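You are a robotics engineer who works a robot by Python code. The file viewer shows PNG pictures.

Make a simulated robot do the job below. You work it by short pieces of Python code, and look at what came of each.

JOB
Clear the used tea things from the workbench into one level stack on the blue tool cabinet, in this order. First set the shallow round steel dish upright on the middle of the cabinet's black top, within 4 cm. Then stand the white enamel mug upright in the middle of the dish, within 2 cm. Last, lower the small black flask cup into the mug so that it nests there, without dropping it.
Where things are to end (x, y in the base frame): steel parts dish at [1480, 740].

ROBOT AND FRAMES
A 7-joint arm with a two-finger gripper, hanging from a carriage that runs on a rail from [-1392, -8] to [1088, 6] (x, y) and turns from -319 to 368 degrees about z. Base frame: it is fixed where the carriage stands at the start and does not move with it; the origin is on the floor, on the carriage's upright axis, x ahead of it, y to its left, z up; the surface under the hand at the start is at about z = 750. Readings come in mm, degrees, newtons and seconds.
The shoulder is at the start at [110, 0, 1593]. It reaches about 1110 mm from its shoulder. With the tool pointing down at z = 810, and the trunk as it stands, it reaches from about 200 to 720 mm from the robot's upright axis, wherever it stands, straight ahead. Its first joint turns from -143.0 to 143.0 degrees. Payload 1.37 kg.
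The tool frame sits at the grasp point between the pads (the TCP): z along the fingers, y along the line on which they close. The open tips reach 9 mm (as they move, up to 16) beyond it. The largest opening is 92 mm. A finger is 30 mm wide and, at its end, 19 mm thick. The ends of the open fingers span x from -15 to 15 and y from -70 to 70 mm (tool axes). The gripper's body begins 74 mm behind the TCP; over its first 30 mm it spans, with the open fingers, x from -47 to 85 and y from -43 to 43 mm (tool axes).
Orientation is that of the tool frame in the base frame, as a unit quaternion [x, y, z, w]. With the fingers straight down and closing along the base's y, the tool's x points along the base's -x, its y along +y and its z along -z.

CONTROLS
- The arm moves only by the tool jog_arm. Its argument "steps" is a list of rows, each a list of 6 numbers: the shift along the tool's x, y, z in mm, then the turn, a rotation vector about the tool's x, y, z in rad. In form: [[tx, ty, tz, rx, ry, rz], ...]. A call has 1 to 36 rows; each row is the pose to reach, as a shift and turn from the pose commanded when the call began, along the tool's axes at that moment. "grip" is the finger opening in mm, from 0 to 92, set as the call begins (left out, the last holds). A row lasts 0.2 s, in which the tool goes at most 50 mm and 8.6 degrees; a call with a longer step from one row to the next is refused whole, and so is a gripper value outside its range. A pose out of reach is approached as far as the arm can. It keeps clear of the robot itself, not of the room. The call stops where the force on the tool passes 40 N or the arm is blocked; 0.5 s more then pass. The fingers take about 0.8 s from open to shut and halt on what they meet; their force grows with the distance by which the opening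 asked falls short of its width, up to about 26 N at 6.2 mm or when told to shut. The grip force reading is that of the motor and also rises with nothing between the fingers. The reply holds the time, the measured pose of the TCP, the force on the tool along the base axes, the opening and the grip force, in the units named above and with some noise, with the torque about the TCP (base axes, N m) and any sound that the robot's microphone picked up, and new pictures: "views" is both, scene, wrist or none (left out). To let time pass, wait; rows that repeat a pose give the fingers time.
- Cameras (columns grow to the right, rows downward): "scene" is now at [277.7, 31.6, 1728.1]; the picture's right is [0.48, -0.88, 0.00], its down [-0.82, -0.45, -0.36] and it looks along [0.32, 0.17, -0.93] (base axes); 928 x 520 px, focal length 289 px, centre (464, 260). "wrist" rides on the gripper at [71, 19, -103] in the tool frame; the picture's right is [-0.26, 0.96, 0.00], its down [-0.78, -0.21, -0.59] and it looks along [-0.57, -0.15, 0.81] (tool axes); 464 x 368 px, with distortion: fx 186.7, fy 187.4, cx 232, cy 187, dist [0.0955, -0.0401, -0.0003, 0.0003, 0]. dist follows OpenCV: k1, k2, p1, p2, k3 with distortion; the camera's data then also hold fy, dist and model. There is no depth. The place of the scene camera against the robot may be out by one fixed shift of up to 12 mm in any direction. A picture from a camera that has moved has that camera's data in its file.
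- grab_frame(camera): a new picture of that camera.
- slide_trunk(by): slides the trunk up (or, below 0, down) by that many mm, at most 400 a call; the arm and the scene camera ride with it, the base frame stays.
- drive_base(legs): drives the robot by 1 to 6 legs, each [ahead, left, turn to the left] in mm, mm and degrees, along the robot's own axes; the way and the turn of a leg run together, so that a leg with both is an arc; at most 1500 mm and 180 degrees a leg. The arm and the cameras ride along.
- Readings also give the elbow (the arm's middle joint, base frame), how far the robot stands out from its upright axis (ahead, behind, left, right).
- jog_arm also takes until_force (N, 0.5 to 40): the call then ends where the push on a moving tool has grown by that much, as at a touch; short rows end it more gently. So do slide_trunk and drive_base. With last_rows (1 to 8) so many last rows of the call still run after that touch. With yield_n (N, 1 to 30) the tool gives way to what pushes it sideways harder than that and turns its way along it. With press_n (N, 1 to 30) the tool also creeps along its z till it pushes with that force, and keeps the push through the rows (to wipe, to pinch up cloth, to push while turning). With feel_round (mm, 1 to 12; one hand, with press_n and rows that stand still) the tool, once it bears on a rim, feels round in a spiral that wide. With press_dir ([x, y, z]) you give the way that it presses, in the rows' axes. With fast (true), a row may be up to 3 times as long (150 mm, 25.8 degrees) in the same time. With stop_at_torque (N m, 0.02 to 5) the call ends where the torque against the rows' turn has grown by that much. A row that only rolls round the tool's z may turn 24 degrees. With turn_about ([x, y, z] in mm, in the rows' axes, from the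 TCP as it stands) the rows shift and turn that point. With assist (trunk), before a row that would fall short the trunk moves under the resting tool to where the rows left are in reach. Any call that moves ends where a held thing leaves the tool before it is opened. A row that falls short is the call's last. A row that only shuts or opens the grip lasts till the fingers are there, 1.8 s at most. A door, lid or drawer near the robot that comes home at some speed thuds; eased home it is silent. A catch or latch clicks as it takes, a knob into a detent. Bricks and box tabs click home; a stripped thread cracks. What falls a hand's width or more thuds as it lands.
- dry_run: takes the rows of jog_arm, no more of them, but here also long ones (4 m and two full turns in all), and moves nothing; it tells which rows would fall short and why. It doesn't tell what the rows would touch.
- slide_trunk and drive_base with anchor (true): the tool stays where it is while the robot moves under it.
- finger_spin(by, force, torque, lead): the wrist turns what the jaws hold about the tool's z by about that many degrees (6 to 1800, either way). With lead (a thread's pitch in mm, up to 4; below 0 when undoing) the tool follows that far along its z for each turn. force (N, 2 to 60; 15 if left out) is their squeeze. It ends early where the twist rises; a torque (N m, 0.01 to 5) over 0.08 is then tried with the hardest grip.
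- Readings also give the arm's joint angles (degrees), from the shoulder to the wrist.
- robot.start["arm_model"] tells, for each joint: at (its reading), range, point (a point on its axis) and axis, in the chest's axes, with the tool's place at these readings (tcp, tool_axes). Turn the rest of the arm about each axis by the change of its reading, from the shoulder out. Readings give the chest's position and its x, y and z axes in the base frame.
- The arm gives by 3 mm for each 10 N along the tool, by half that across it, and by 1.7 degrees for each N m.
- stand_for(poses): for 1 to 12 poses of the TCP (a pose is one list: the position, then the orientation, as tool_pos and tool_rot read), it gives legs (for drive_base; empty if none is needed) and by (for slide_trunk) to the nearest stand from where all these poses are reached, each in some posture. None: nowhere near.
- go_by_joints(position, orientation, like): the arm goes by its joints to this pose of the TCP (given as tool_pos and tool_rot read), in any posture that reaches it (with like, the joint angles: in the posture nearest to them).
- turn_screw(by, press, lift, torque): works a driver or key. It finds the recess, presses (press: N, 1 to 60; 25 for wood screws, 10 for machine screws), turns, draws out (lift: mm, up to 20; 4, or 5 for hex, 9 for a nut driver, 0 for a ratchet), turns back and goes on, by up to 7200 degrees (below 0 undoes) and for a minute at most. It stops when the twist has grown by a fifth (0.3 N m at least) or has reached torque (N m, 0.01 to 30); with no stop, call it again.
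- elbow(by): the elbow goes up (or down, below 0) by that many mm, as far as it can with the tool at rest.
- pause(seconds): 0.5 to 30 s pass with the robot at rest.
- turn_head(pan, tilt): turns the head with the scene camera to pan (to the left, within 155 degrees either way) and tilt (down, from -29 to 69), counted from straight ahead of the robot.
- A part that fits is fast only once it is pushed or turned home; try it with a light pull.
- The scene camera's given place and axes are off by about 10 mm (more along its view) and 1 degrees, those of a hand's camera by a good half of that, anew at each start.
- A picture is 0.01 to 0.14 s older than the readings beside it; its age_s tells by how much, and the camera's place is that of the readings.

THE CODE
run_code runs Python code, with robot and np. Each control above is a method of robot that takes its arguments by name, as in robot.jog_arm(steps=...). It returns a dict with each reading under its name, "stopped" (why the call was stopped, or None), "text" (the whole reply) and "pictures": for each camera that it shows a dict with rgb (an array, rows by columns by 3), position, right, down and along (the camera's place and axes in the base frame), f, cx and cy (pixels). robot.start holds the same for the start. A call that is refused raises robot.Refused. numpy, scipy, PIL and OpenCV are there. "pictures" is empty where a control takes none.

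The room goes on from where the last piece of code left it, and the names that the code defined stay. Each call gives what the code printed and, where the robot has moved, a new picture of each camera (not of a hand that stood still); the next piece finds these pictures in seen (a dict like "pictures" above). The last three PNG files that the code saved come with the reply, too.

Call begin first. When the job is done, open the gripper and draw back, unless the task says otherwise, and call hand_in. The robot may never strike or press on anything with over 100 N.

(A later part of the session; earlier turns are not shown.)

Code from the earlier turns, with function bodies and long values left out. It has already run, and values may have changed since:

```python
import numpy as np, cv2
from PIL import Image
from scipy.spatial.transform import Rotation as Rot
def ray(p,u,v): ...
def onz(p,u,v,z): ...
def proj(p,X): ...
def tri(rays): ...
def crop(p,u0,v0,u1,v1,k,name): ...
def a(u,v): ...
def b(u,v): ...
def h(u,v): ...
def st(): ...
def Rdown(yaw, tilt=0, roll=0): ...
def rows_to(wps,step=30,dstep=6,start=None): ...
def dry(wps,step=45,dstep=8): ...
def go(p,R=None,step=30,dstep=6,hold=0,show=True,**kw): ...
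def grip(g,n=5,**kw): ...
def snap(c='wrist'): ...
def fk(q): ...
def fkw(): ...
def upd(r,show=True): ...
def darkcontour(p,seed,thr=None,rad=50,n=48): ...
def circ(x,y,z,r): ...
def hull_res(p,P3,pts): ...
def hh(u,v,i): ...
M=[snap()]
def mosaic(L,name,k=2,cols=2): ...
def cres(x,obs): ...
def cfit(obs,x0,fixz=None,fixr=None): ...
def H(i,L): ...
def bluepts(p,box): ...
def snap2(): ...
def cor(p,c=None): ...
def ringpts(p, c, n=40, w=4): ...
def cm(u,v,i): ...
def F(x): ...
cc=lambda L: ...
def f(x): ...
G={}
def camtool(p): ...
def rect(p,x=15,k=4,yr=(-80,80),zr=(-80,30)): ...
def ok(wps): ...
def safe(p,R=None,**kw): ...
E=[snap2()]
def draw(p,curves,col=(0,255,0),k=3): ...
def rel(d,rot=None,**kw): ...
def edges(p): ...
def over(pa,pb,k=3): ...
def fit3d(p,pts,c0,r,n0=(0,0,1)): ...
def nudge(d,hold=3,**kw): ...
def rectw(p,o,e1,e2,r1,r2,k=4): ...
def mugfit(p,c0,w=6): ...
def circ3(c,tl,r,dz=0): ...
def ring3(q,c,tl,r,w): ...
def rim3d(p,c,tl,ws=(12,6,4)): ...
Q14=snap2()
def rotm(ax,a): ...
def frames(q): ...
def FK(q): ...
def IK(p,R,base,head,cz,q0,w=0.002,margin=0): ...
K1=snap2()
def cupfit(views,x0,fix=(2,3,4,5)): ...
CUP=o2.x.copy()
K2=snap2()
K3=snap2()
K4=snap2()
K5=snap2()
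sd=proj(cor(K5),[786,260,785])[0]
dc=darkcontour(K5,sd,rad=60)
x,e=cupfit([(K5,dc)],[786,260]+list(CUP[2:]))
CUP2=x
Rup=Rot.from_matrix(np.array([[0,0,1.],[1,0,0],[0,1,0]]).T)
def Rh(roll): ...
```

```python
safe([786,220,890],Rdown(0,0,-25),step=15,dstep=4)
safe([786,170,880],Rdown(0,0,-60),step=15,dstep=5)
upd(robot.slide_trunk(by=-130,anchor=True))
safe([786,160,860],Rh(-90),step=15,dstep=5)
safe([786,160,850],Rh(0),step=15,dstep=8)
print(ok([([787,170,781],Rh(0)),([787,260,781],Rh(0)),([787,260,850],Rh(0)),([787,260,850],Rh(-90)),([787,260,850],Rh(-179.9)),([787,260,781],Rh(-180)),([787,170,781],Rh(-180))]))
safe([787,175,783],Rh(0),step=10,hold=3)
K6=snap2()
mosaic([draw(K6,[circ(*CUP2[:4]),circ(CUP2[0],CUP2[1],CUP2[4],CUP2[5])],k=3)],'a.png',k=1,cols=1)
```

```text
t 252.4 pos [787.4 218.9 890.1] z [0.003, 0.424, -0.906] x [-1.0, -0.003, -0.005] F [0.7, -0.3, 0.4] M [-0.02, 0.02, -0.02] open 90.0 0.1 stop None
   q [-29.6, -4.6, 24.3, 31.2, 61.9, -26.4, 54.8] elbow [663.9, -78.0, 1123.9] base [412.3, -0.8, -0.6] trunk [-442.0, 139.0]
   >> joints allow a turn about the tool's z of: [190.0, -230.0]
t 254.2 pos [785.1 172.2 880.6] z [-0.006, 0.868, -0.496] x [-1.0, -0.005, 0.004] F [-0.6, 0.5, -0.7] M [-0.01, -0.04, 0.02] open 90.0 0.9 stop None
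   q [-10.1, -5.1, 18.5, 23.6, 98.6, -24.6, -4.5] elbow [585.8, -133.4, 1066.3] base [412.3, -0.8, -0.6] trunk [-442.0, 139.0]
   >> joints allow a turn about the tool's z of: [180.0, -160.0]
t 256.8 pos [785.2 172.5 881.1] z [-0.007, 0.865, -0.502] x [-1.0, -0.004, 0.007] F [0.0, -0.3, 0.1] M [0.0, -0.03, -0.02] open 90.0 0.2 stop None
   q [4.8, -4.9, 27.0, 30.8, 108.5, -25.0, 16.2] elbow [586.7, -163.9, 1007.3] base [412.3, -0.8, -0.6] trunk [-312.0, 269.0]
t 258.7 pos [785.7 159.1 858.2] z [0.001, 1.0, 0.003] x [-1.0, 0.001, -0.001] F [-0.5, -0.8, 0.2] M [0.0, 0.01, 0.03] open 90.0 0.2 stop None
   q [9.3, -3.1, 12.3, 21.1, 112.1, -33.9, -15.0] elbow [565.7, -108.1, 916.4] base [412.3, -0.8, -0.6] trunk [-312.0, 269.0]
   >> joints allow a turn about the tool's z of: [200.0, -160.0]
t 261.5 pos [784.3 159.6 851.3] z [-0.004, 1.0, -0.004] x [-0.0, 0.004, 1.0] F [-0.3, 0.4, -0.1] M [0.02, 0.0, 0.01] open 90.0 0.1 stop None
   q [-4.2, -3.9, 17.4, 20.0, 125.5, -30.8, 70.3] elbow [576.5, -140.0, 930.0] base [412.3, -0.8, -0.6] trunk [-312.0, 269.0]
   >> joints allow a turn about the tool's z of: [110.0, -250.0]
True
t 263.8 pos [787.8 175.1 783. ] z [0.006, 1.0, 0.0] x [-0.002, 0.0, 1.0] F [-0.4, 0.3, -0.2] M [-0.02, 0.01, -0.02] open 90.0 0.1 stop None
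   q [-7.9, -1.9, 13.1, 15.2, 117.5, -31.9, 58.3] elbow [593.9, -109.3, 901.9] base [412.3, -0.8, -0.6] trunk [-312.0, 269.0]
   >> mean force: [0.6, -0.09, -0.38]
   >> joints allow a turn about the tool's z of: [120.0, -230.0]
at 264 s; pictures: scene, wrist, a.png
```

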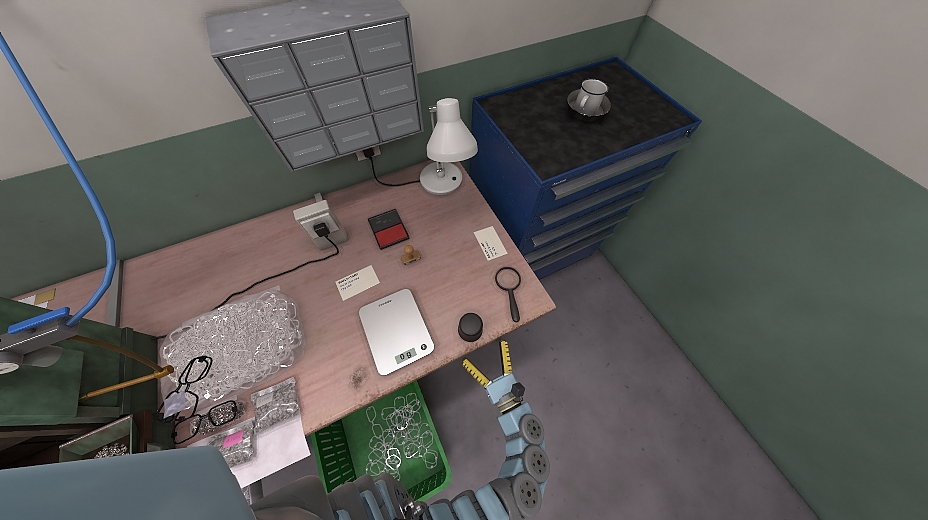

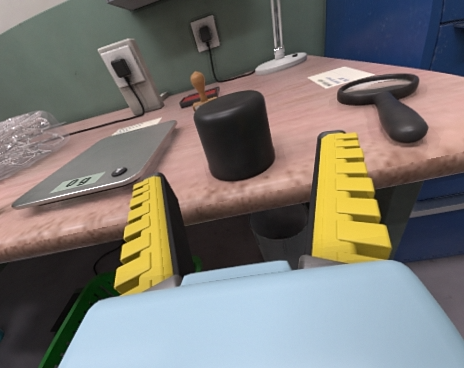

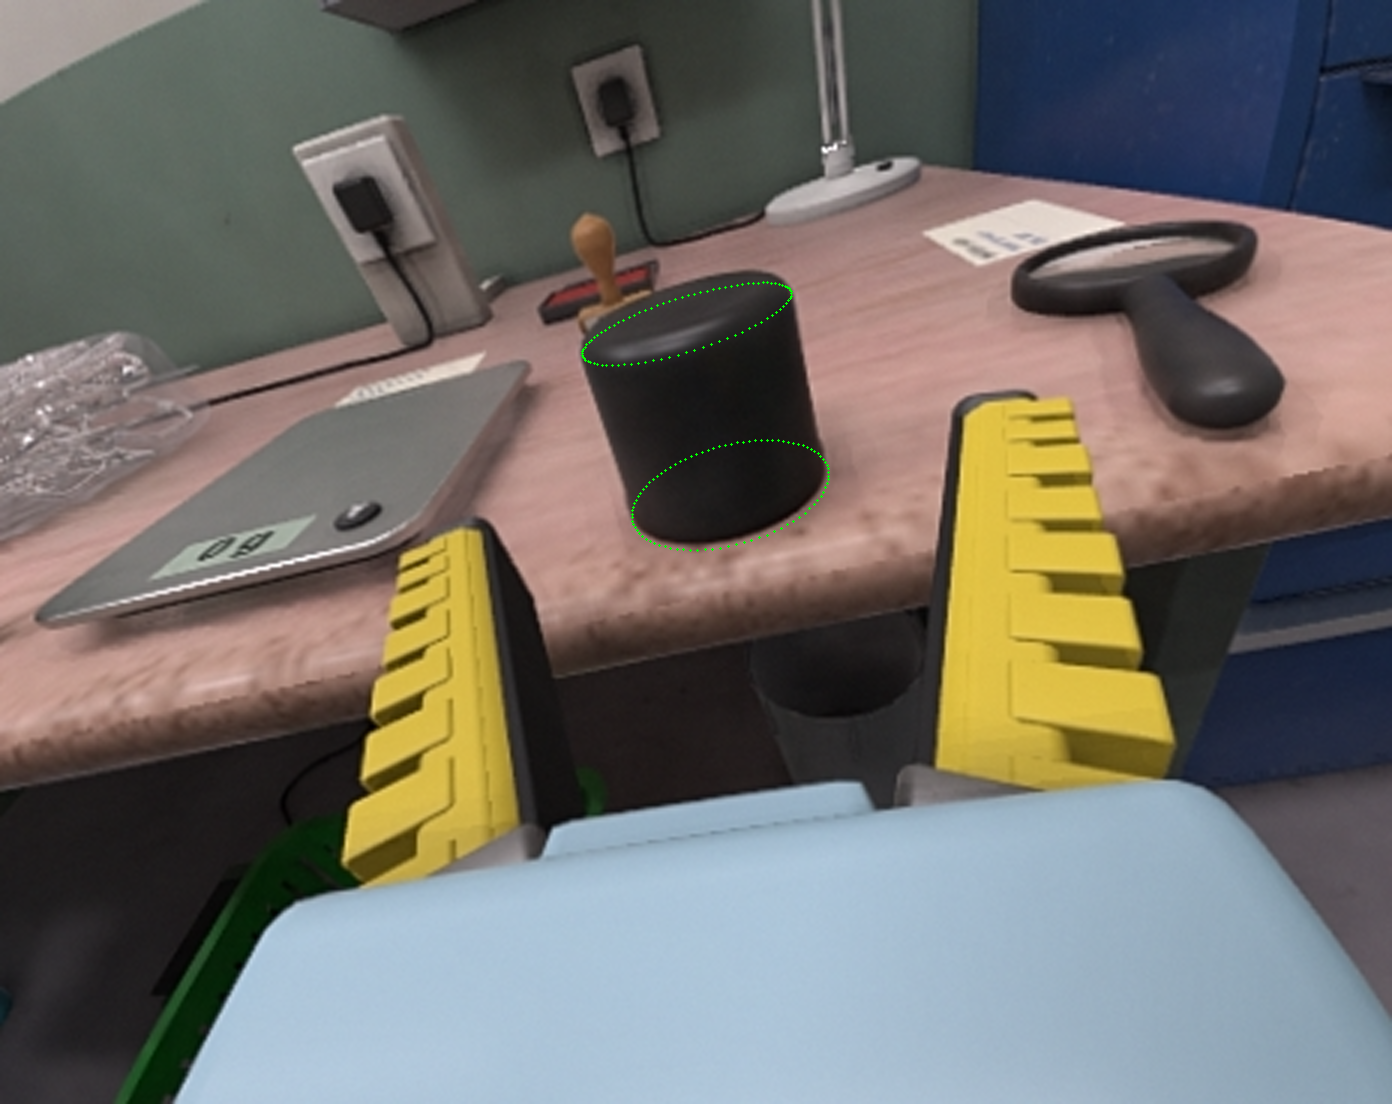

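```python
safe([787,259,783],Rh(0),step=5,until_force=3,hold=2)
K7=snap2()
for g in (82,78,74,70,66):
    r=upd(robot.jog_arm(steps=[[0]*6]*3,grip=g),show=False);print(g,r['opening'],r['grasp_force'],r['mean force'])
K8=snap2()
mosaic([draw(K7,[circ(*CUP2[:4]),circ(CUP2[0],CUP2[1],CUP2[4],CUP2[5])],k=2),draw(K8,[circ(*CUP2[:4]),circ(CUP2[0],CUP2[1],CUP2[4],CUP2[5])],k=2)],'a.png',k=1)
```

```text
t 267.8 pos [789.7 258.7 781.3] z [-0.002, 1.0, -0.0] x [-0.002, -0.0, 1.0] F [-0.5, -0.4, 1.0] M [0.01, -0.02, 0.0] open 90.0 0.6 stop None
   q [-14.7, -2.0, 9.0, 16.4, 113.3, -28.3, 60.6] elbow [600.6, -63.8, 890.2] base [412.3, -0.8, -0.6] trunk [-312.0, 269.0]
   >> mean force: [0.34, 0.42, 0.21]
   >> joints allow a turn about the tool's z of: [120.0, -230.0]
   >> mean force: [0.06, -0.13, 0.11]
   >> joints allow a turn about the tool's z of: [120.0, -230.0]
82 82.5 1.1 [0.06, -0.13, 0.11]
   >> mean force: [0.03, 0.01, -0.1]
   >> joints allow a turn about the tool's z of: [120.0, -230.0]
78 78.8 1.0 [0.03, 0.01, -0.1]
   >> mean force: [-0.16, 0.38, 0.21]
   >> joints allow a turn about the tool's z of: [120.0, -230.0]
74 74.3 1.7 [-0.16, 0.38, 0.21]
   >> mean force: [-0.03, -0.07, 0.23]
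   >> joints allow a turn about the tool's z of: [120.0, -230.0]
70 71.8 5.3 [-0.03, -0.07, 0.23]
   >> mean force: [-0.26, -0.01, 0.31]
   >> joints allow a turn about the tool's z of: [120.0, -230.0]
66 72.0 20.3 [-0.26, -0.01, 0.31]
at 273 s; pictures: scene, wrist, a.png
```

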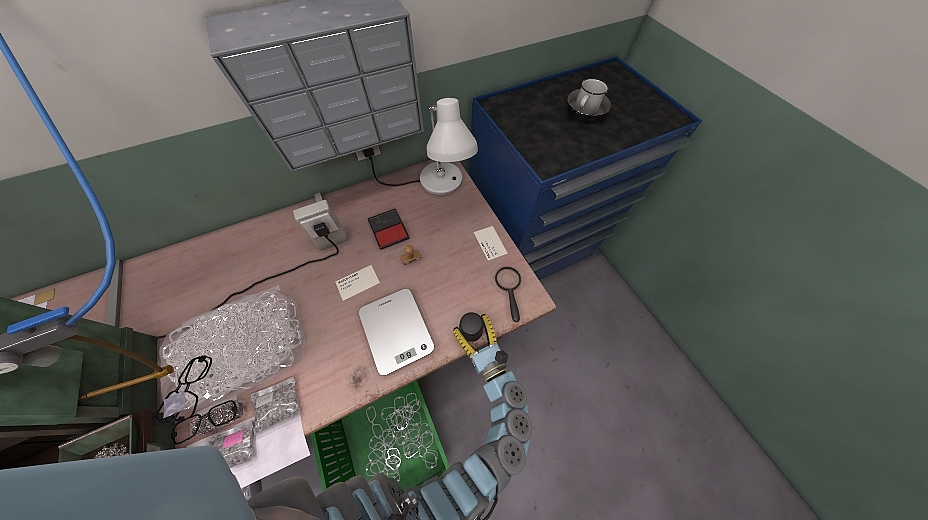

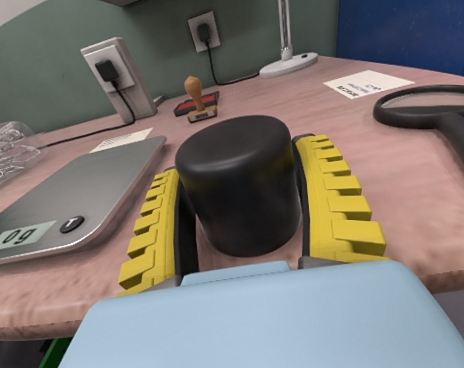

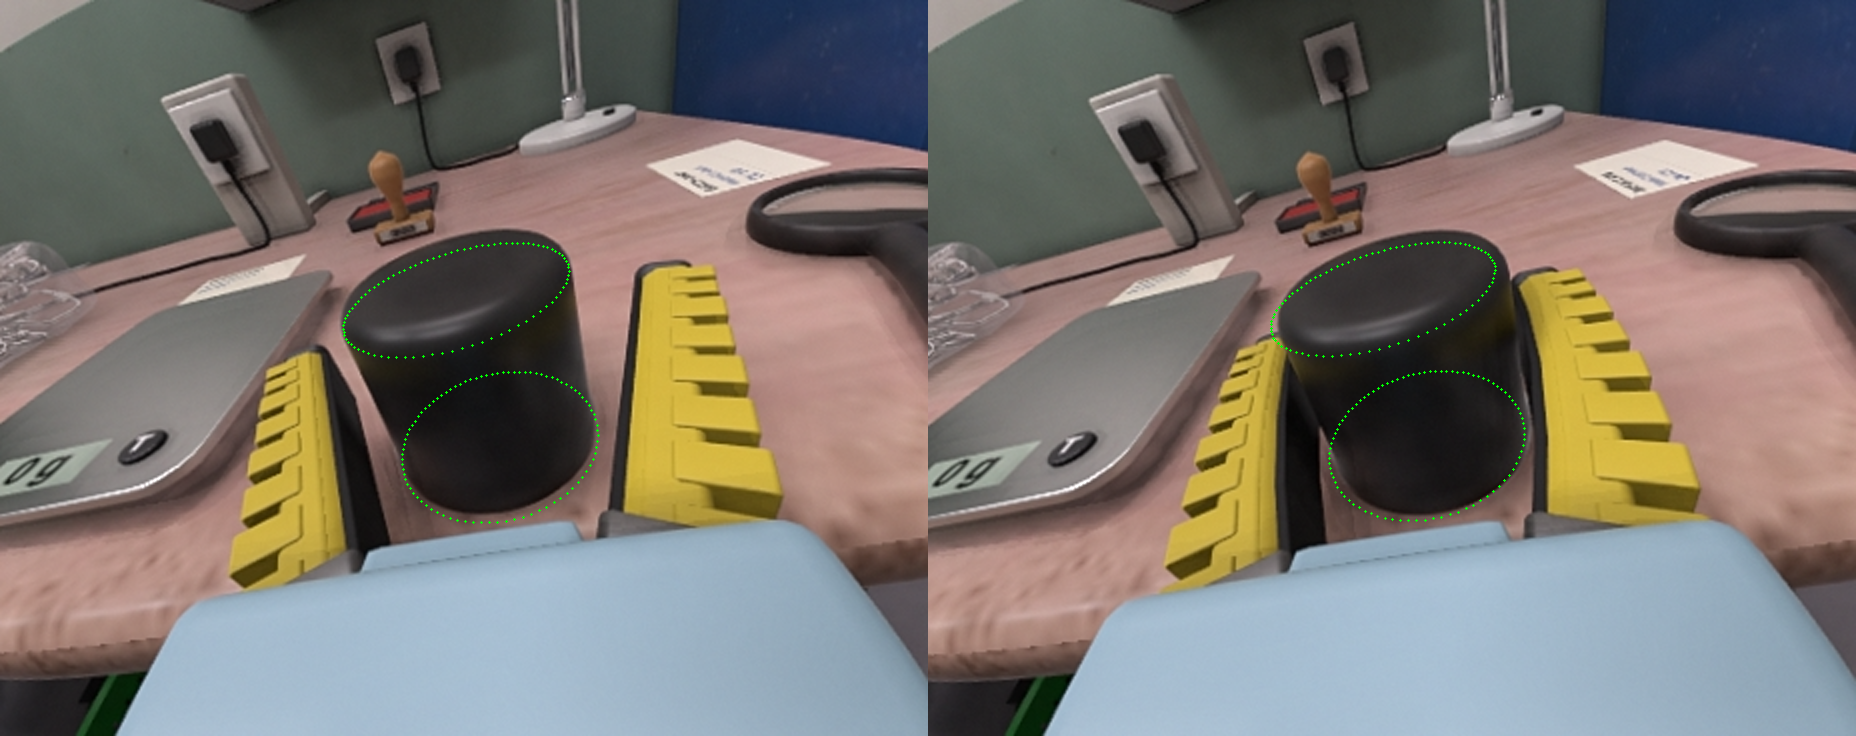

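```python
GZ=st()[0].copy()
nudge([0,0,0],hold=2,grip=63)
rel([0,0,12],step=3,hold=3)
K9=snap2()
safe([789,259,842],Rh(0),step=8,hold=3)
K10=snap2()
mosaic([over(K8,K9,2),over(K9,K10,2)],'a.png',k=1)
```

```text
t 273.8 pos [790.3 258.3 783.9] z [-0.001, 1.0, -0.001] x [-0.001, 0.001, 1.0] F [-0.3, 0.6, 0.4] M [-0.05, 0.02, -0.03] open 72.2 24.9 stop None
   q [-14.7, -2.1, 9.0, 16.5, 113.3, -28.3, 60.8] elbow [601.4, -63.6, 890.3] base [412.3, -0.8, -0.6] trunk [-312.0, 269.0]
   >> mean force: [-0.24, -0.27, 0.57]
   >> joints allow a turn about the tool's z of: [120.0, -230.0]
t 275.3 pos [788.9 258.5 793.9] z [-0.001, 1.0, -0.001] x [-0.001, 0.001, 1.0] F [0.0, 0.8, -1.2] M [0.01, 0.0, 0.01] open 72.2 25.4 stop None
   q [-14.3, -2.4, 9.3, 17.4, 113.7, -28.0, 63.1] elbow [596.8, -66.7, 891.5] base [412.3, -0.8, -0.6] trunk [-312.0, 269.0]
   >> mean force: [0.34, -0.24, -0.74]
   >> joints allow a turn about the tool's z of: [120.0, -230.0]
t 277.4 pos [788.3 259.8 842.7] z [-0.002, 1.0, 0.008] x [0.002, -0.008, 1.0] F [0.5, 0.1, -1.5] M [0.02, 0.03, 0.0] open 72.2 25.6 stop None
   q [-14.1, -3.8, 11.1, 20.8, 116.7, -26.6, 72.0] elbow [589.4, -75.9, 906.1] base [412.3, -0.8, -0.6] trunk [-312.0, 269.0]
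   >> mean force: [-0.23, -0.35, -0.2]
   >> joints allow a turn about the tool's z of: [120.0, -240.0]
at 277 s; pictures: scene, wrist, a.png
```

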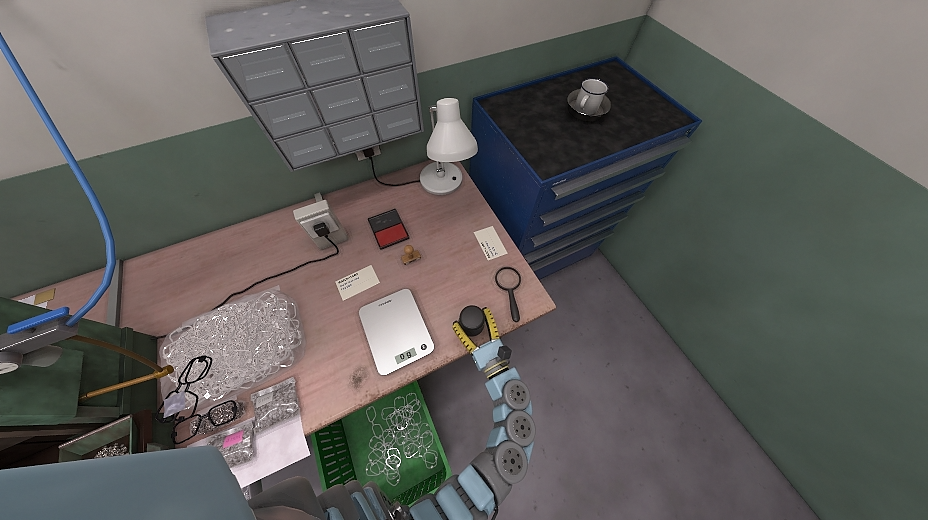

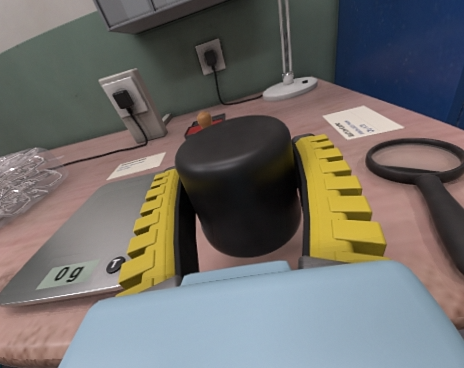

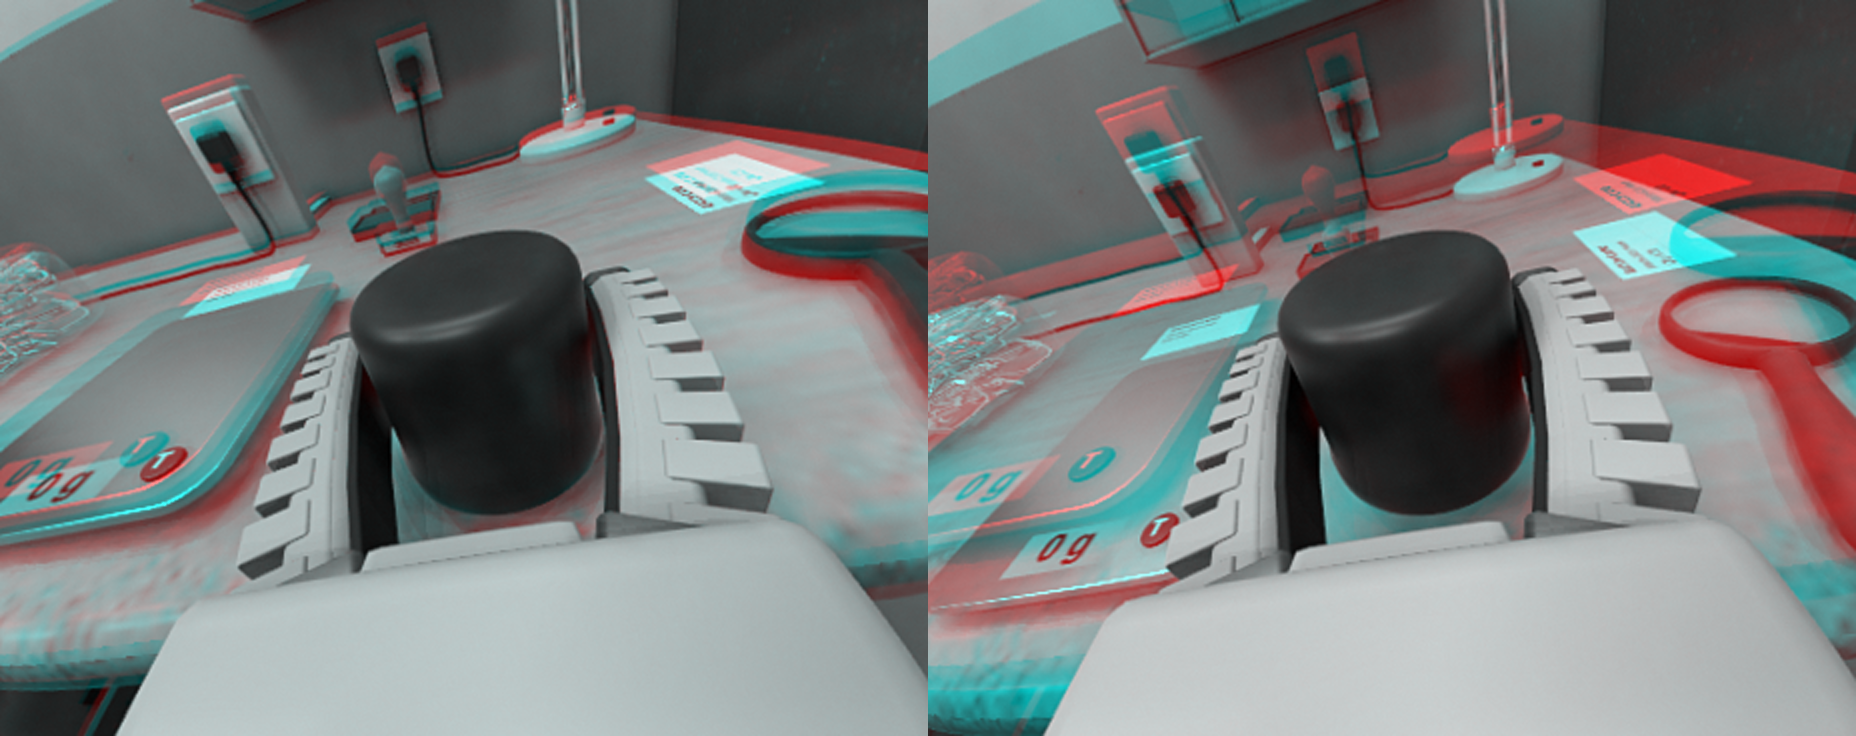

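```python
safe([789,258,848],Rh(-90),dstep=6)
safe([789,258,848],Rh(-180),dstep=6,hold=3)
K11=snap2();Sx=snap('scene')
u,v=proj(Sx,[789,258,848])[0].astype(int)
crop(Sx,u-60,v-50,u+60,v+70,8,'b.png')
mosaic([over(K10,K11,2)],'a.png',k=1,cols=1)
```

```text
t 281.0 pos [790.4 257.9 848.2] z [0.0, 1.0, -0.004] x [-1.0, -0.0, -0.006] F [-0.5, -0.6, -0.5] M [-0.01, -0.02, 0.03] open 72.2 24.9 stop None
   q [-4.2, -3.8, 7.5, 21.8, 105.7, -29.0, -14.1] elbow [573.4, -57.7, 902.0] base [412.3, -0.8, -0.6] trunk [-312.0, 269.0]
   >> joints allow a turn about the tool's z of: [210.0, -160.0]
t 284.6 pos [788.3 257.1 847.7] z [-0.002, 1.0, 0.002] x [-0.004, 0.002, -1.0] F [-0.1, -0.3, -0.8] M [-0.03, 0.01, 0.01] open 72.2 24.7 stop None
   q [2.4, -3.8, 4.6, 22.0, 98.7, -31.0, -103.0] elbow [570.6, -36.9, 898.8] base [412.3, -0.8, -0.6] trunk [-312.0, 269.0]
   >> mean force: [-0.01, -0.1, -0.47]
   >> joints allow a turn about the tool's z of: [300.0, -70.0]
at 285 s; pictures: scene, wrist, b.png, a.png
```

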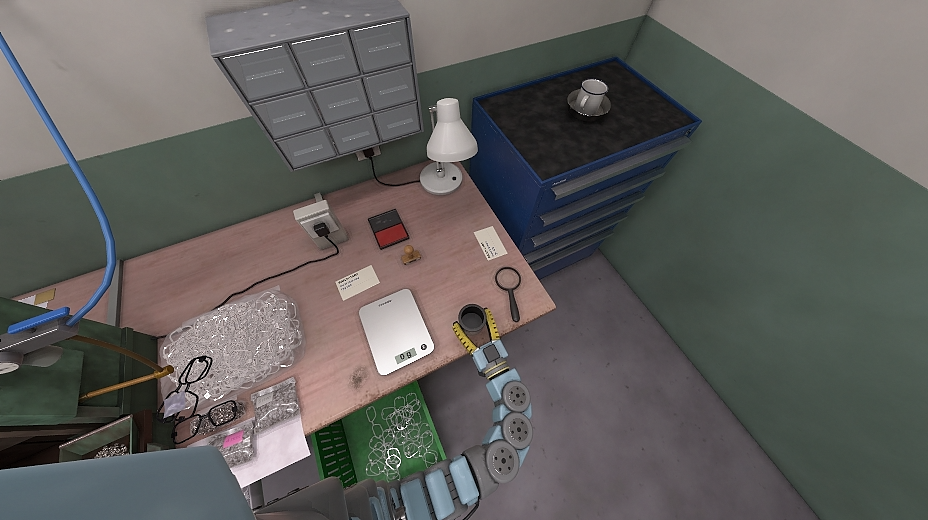

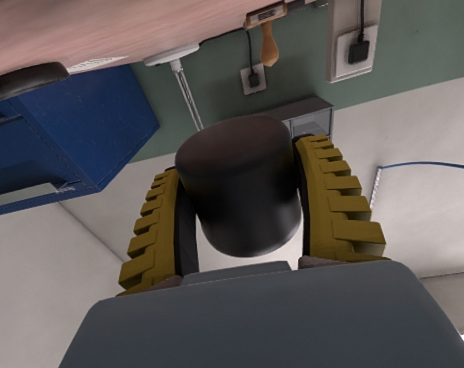

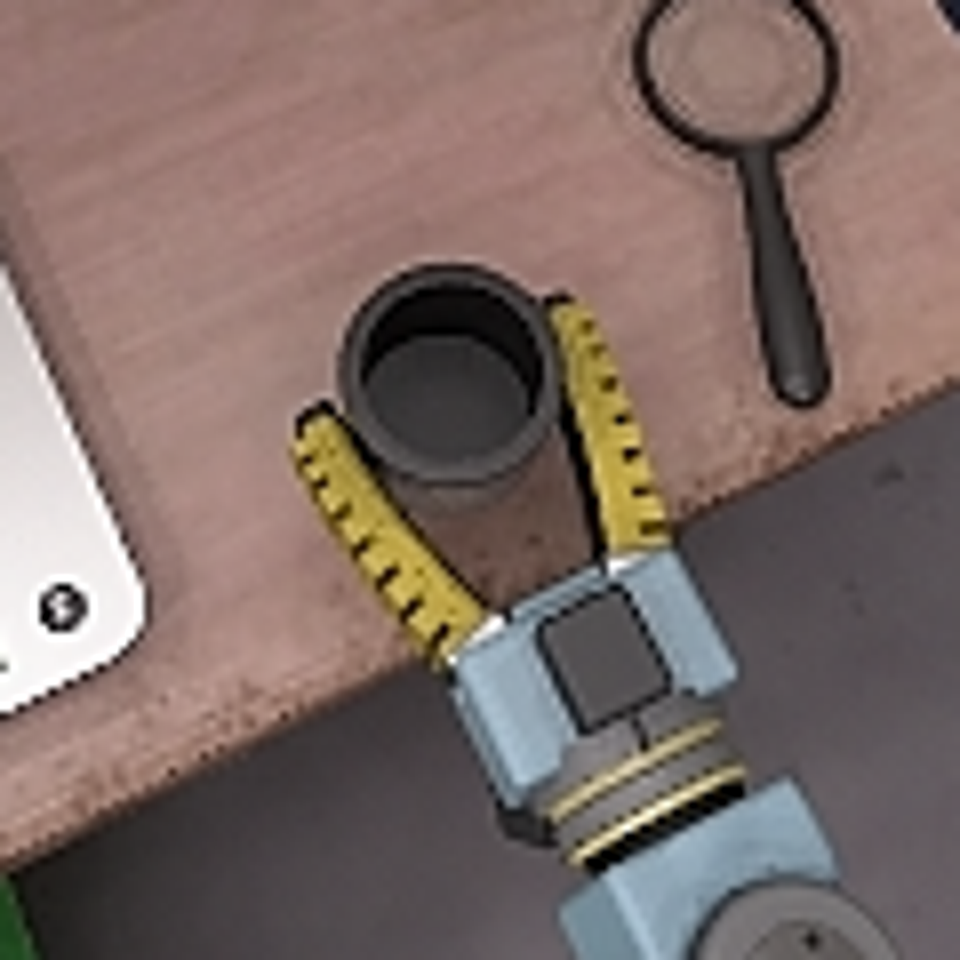

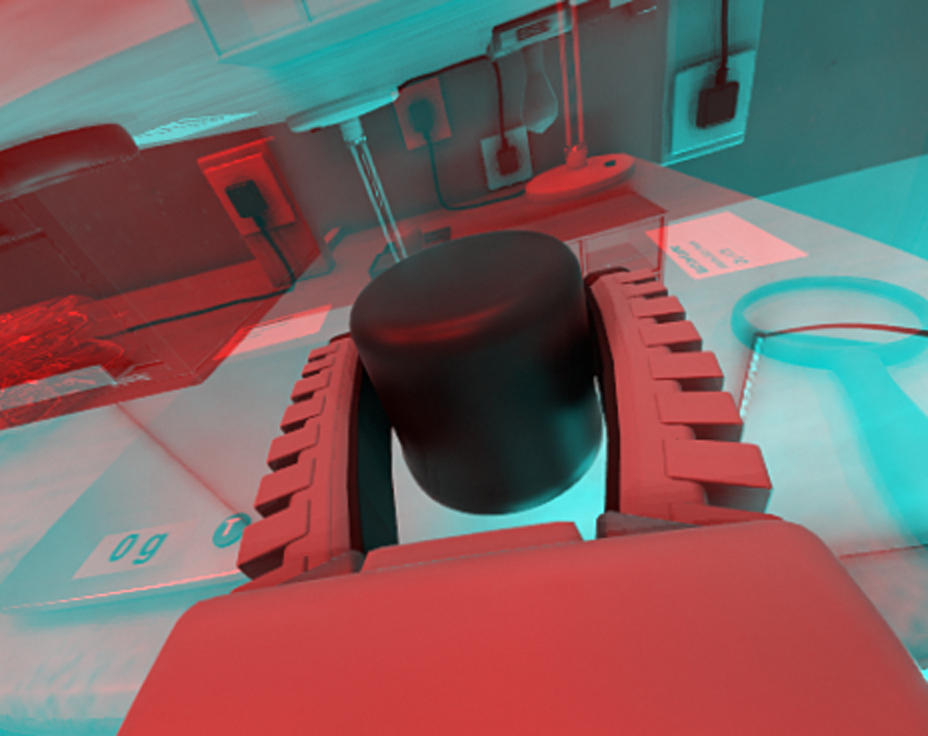

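```python
r=safe([789,258,795],Rh(-180),step=4,until_force=3)
if not r['stopped']:
    r=safe([789,258,772],Rh(-180),step=0.8,until_force=2)
upd(robot.pause(seconds=1))
K12=snap2();Sx=snap('scene')
u,v=proj(Sx,[789,258,790])[0].astype(int)
crop(Sx,u-60,v-50,u+60,v+70,8,'b.png')
```

```text
t 287.8 pos [789.7 257.7 794.6] z [-0.001, 1.0, -0.009] x [-0.003, -0.009, -1.0] F [0.4, -0.1, 0.9] M [-0.01, -0.01, 0.02] open 72.2 25.2 stop None
   q [2.0, -2.3, 3.7, 18.3, 95.8, -31.4, -113.5] elbow [582.3, -31.2, 883.5] base [412.3, -0.8, -0.6] trunk [-312.0, 269.0]
   >> joints allow a turn about the tool's z of: [290.0, -50.0]
t 291.8 pos [788.6 258.8 783. ] z [-0.0, 1.0, 0.002] x [0.002, 0.002, -1.0] F [-0.6, 0.7, 0.4] M [0.02, 0.04, 0.02] open 72.2 25.2 stop stopped in row 17: the force on the tool changed by as much as was asked; the commanded pose now lies on the row's line, as far along as the tool got
   q [2.2, -1.9, 3.4, 17.3, 95.3, -31.6, -116.6] elbow [587.5, -30.8, 883.9] base [412.3, -0.8, -0.6] trunk [-312.0, 269.0]
   >> joints allow a turn about the tool's z of: [290.0, -50.0]
   >> stopped in row 17: the force on the tool changed by as much as was asked; the commanded pose now lies on the row's line, as far along as the tool got
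t 292.8 pos [788.7 258.8 783. ] z [-0.0, 1.0, 0.002] x [0.002, 0.002, -1.0] F [0.8, -0.3, 0.4] M [0.03, 0.02, 0.02] open 72.2 25.3 stop None
   q [2.2, -1.9, 3.4, 17.3, 95.3, -31.6, -116.6] elbow [587.5, -30.8, 883.9] base [412.3, -0.8, -0.6] trunk [-312.0, 269.0]
   >> mean force: [0.06, 0.4, 0.47]
at 293 s; pictures: scene, wrist, b.png
```

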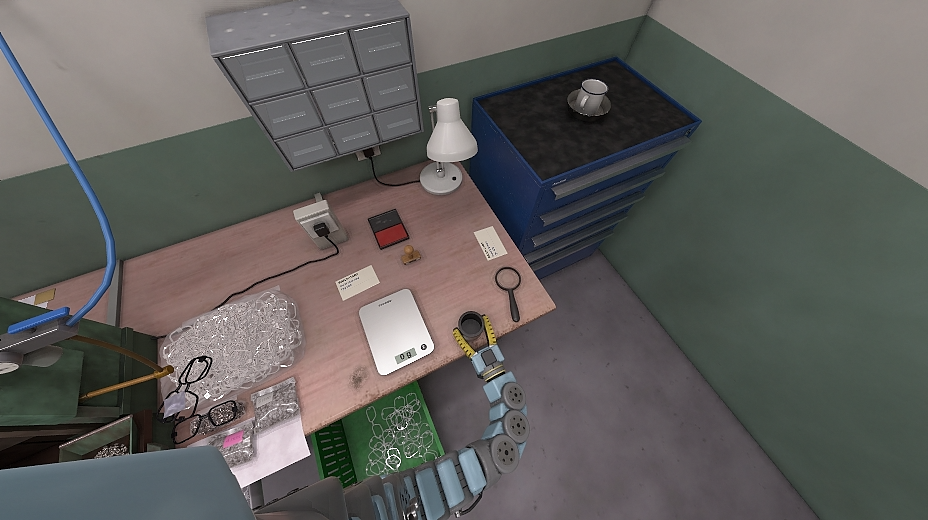

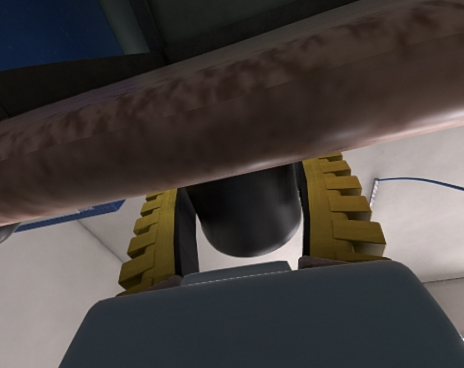

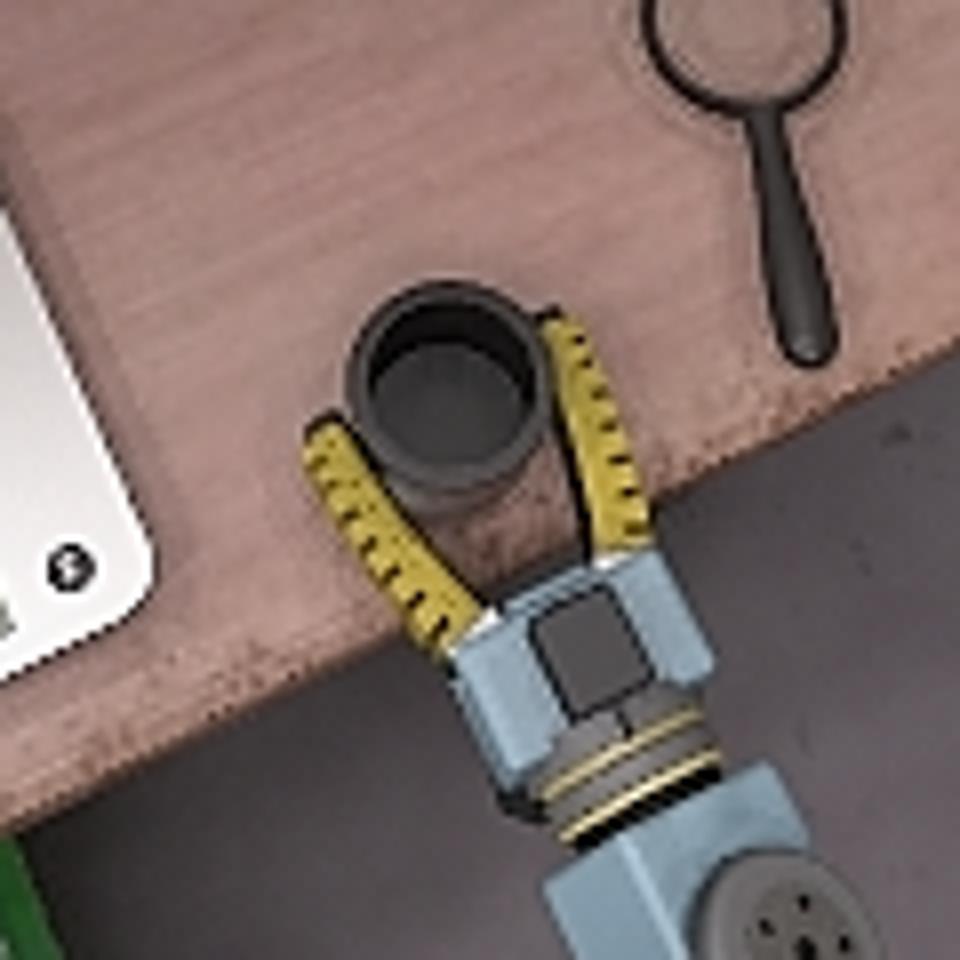

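```python
grip(75,n=3);grip(90,n=2)
safe([789,175,785],Rh(-180),step=8,until_force=3)
safe([789,160,860],Rh(-180),step=15)
safe([789,160,870],Rh(-90),dstep=8)
safe([786,180,885],Rdown(0,0,-60),step=15,dstep=5)
upd(robot.slide_trunk(by=130,anchor=True))
safe([786,230,890],Rdown(0,0,-25),step=15,dstep=5)
safe([786,262,875],Rdown(0),step=15,dstep=5,hold=3)
N1=snap2()
Image.fromarray(N1['rgb'][60:210,165:315]).resize((1200,1200),Image.BICUBIC).save('a.png')
```

```text
t 293.6 pos [788.7 258.8 782.9] z [0.0, 1.0, 0.0] x [0.0, 0.0, -1.0] F [0.4, 0.3, -0.1] M [-0.03, -0.01, -0.02] open 74.8 1.6 stop None
   q [2.2, -1.9, 3.4, 17.3, 95.3, -31.6, -116.6] elbow [587.5, -30.8, 883.9] base [412.3, -0.8, -0.6] trunk [-312.0, 269.0]
   >> mean force: [-0.07, 0.3, 0.3]
   >> joints allow a turn about the tool's z of: [290.0, -50.0]
t 294.4 pos [788.7 258.8 783. ] z [0.001, 1.0, 0.001] x [0.003, 0.001, -1.0] F [0.1, 0.4, -0.5] M [0.02, 0.0, 0.0] open 90.0 0.0 stop None
   q [2.2, -1.9, 3.4, 17.3, 95.3, -31.6, -116.6] elbow [587.5, -30.8, 883.9] base [412.3, -0.8, -0.6] trunk [-312.0, 269.0]
   >> mean force: [0.18, 0.05, 0.03]
   >> joints allow a turn about the tool's z of: [290.0, -50.0]
t 298.1 pos [787.6 174.3 785. ] z [0.001, 1.0, 0.001] x [0.001, 0.001, -1.0] F [-0.4, -0.1, 0.3] M [0.01, -0.02, 0.02] open 90.0 0.2 stop None
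   q [10.1, -1.3, 7.7, 16.6, 99.4, -35.1, -117.5] elbow [585.2, -85.0, 893.6] base [412.3, -0.8, -0.6] trunk [-312.0, 269.0]
   >> joints allow a turn about the tool's z of: [300.0, -50.0]
t 299.7 pos [787.6 160.  858.8] z [-0.001, 1.0, -0.001] x [0.001, -0.001, -1.0] F [-0.6, 0.5, -0.1] M [0.01, 0.0, 0.02] open 90.0 0.1 stop None
   q [10.7, -3.0, 11.6, 21.4, 110.4, -34.2, -103.6] elbow [566.0, -106.4, 913.8] base [412.3, -0.8, -0.6] trunk [-312.0, 269.0]
   >> joints allow a turn about the tool's z of: [290.0, -70.0]
t 302.5 pos [792.5 160.2 871.3] z [-0.003, 1.0, -0.003] x [-1.0, -0.003, 0.0] F [-0.3, -0.3, -0.6] M [-0.02, 0.0, -0.02] open 90.0 0.4 stop None
   q [-0.8, -3.7, 17.2, 21.3, 124.2, -30.9, -15.3] elbow [577.3, -139.9, 931.6] base [412.3, -0.8, -0.6] trunk [-312.0, 269.0]
   >> joints allow a turn about the tool's z of: [200.0, -160.0]
t 304.1 pos [785.3 182.  884.7] z [0.003, 0.867, -0.498] x [-1.0, 0.008, 0.007] F [-0.8, 0.6, -0.2] M [-0.01, -0.05, -0.02] open 90.0 0.2 stop None
   q [-0.7, -5.4, 32.5, 30.7, 117.3, -21.3, 15.8] elbow [604.6, -174.1, 1032.2] base [412.2, -0.8, -0.6] trunk [-312.0, 269.0]
   >> joints allow a turn about the tool's z of: [160.0, -190.0]
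t 306.5 pos [786.1 180.6 884.4] z [0.001, 0.867, -0.498] x [-1.0, 0.004, 0.005] F [0.0, 0.8, 0.7] M [0.0, 0.02, -0.02] open 90.0 0.3 stop None
   q [-17.7, -6.0, 21.7, 23.6, 106.1, -21.7, -2.8] elbow [596.8, -142.1, 1082.7] base [412.3, -0.8, -0.6] trunk [-442.0, 139.0]
t 308.6 pos [785.9 230.1 889.1] z [-0.001, 0.418, -0.908] x [-1.0, 0.003, 0.003] F [-0.2, -0.7, -0.4] M [0.02, -0.01, -0.01] open 90.0 0.0 stop None
   q [-36.5, -4.8, 29.1, 30.5, 67.2, -23.8, 61.8] elbow [690.4, -81.8, 1142.5] base [412.3, -0.8, -0.6] trunk [-442.0, 139.0]
   >> joints allow a turn about the tool's z of: [190.0, -240.0]
t 310.3 pos [786.  262.  877.5] z [0.0, 0.008, -1.0] x [-1.0, 0.0, 0.0] F [0.6, -0.2, -0.3] M [0.0, 0.03, -0.02] open 90.0 0.1 stop None
   q [-57.8, -0.9, 24.7, 28.6, 51.3, -34.2, 76.2] elbow [730.7, 38.1, 1140.2] base [412.3, -0.8, -0.6] trunk [-442.0, 139.0]
   >> mean force: [0.34, -0.4, 0.02]
   >> joints allow a turn about the tool's z of: [110.0, -250.0]
at 310 s; pictures: scene, wrist, a.png
```

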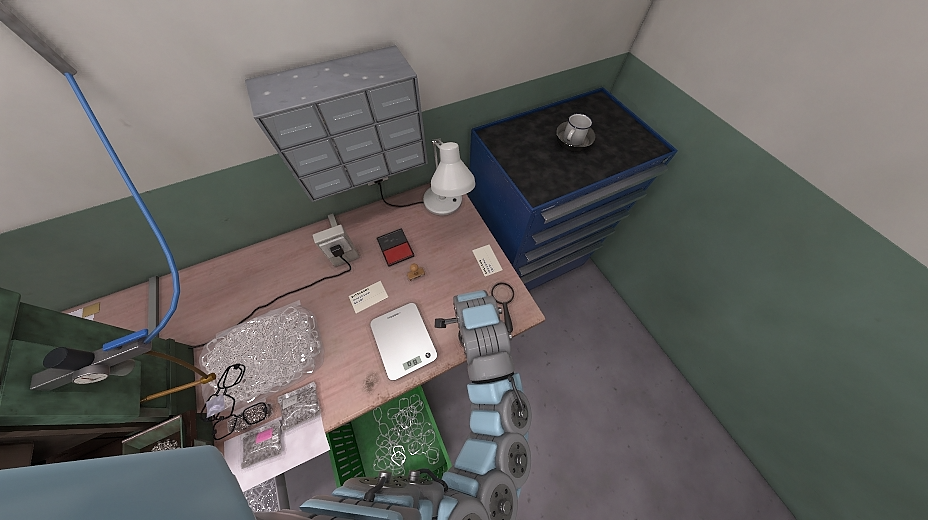

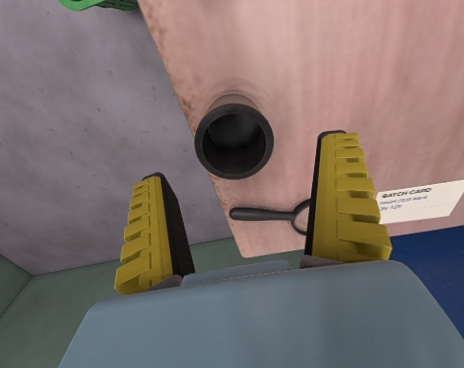

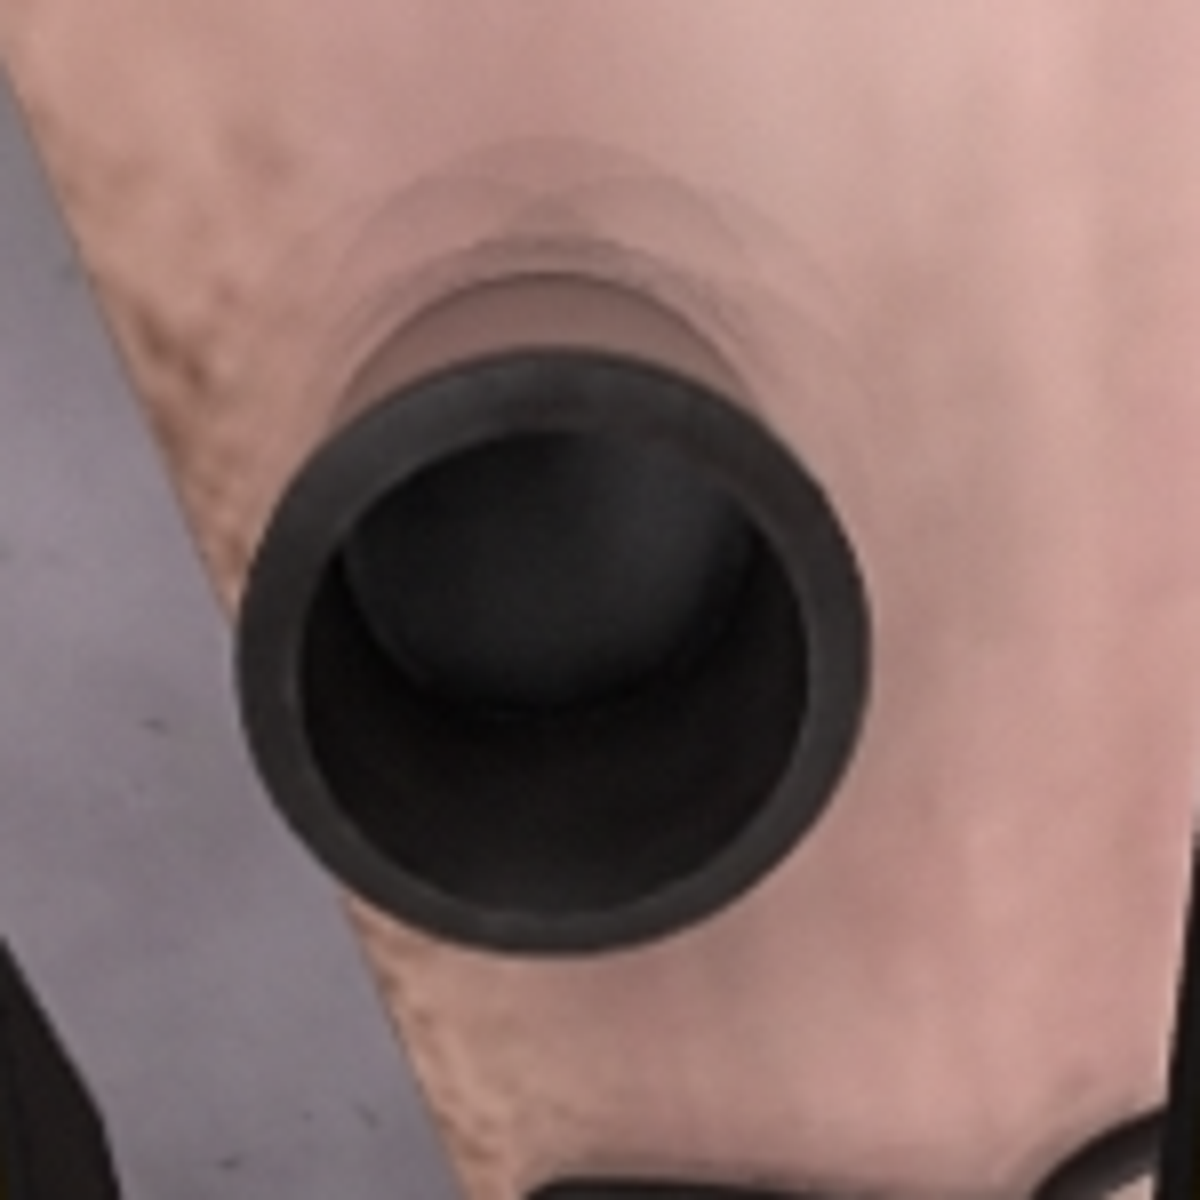

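```python
def n8(u,v): return (165+(u+.5)/8-.5,60+(v+.5)/8-.5)
outer=[n8(*q) for q in [(236,660),(872,650),(550,347),(555,956),(335,425),(775,425),(335,875),(780,870)]]
inner=[n8(*q) for q in [(300,680),(808,660),(555,430),(550,912),(370,500),(735,495),(380,850),(735,840)]]
for z in (813,815.5,818):
    print(z,cfit([(cor(N1),outer)],[789,261,z,37],fixz=z),cfit([(cor(N1),inner)],[789,261,z,30],fixz=z))
# mug bore from the close view M[3]
def m8(u,v): return (220+(u+.5)/8-.5,(v+.5)/8-.5)
print('mug lip inner',cfit([(cor(M[3]),[m8(*q) for q in [(950,560),(640,222),(178,740),(470,1092),(850,305),(820,930)]])],[774,456,826,41],fixz=826.5))
print('mug bore',cfit([(cor(M[3]),[m8(*q) for q in [(918,560),(197,740),(470,1072),(800,915),(860,345),(290,985)]])],[774,456,823,40],fixz=823))
crop(Q14,220,60,330,175,9,'a.png')
mosaic([rect(G[g],k=6,yr=(-50,50),zr=(-40,25)) for g in (0,4,15,30)],'b.png',k=1.4,cols=2)
```

```text
813 (array([788.6, 259.5, 813. ,  38.2]), 0.27) (array([789. , 259.3, 813. ,  30.6]), 0.17)
815.5 (array([787.5, 259.7, 815.5,  37.6]), 0.27) (array([787.9, 259.5, 815.5,  30.1]), 0.17)
818 (array([786.4, 260. , 818. ,  37. ]), 0.27) (array([786.8, 259.8, 818. ,  29.7]), 0.16)
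mug lip inner (array([774.6, 456.1, 826.5,  41.7]), 0.39)
mug bore (array([774.6, 456.8, 823. ,  40. ]), 0.58)
at 310 s; pictures: a.png, b.png
```

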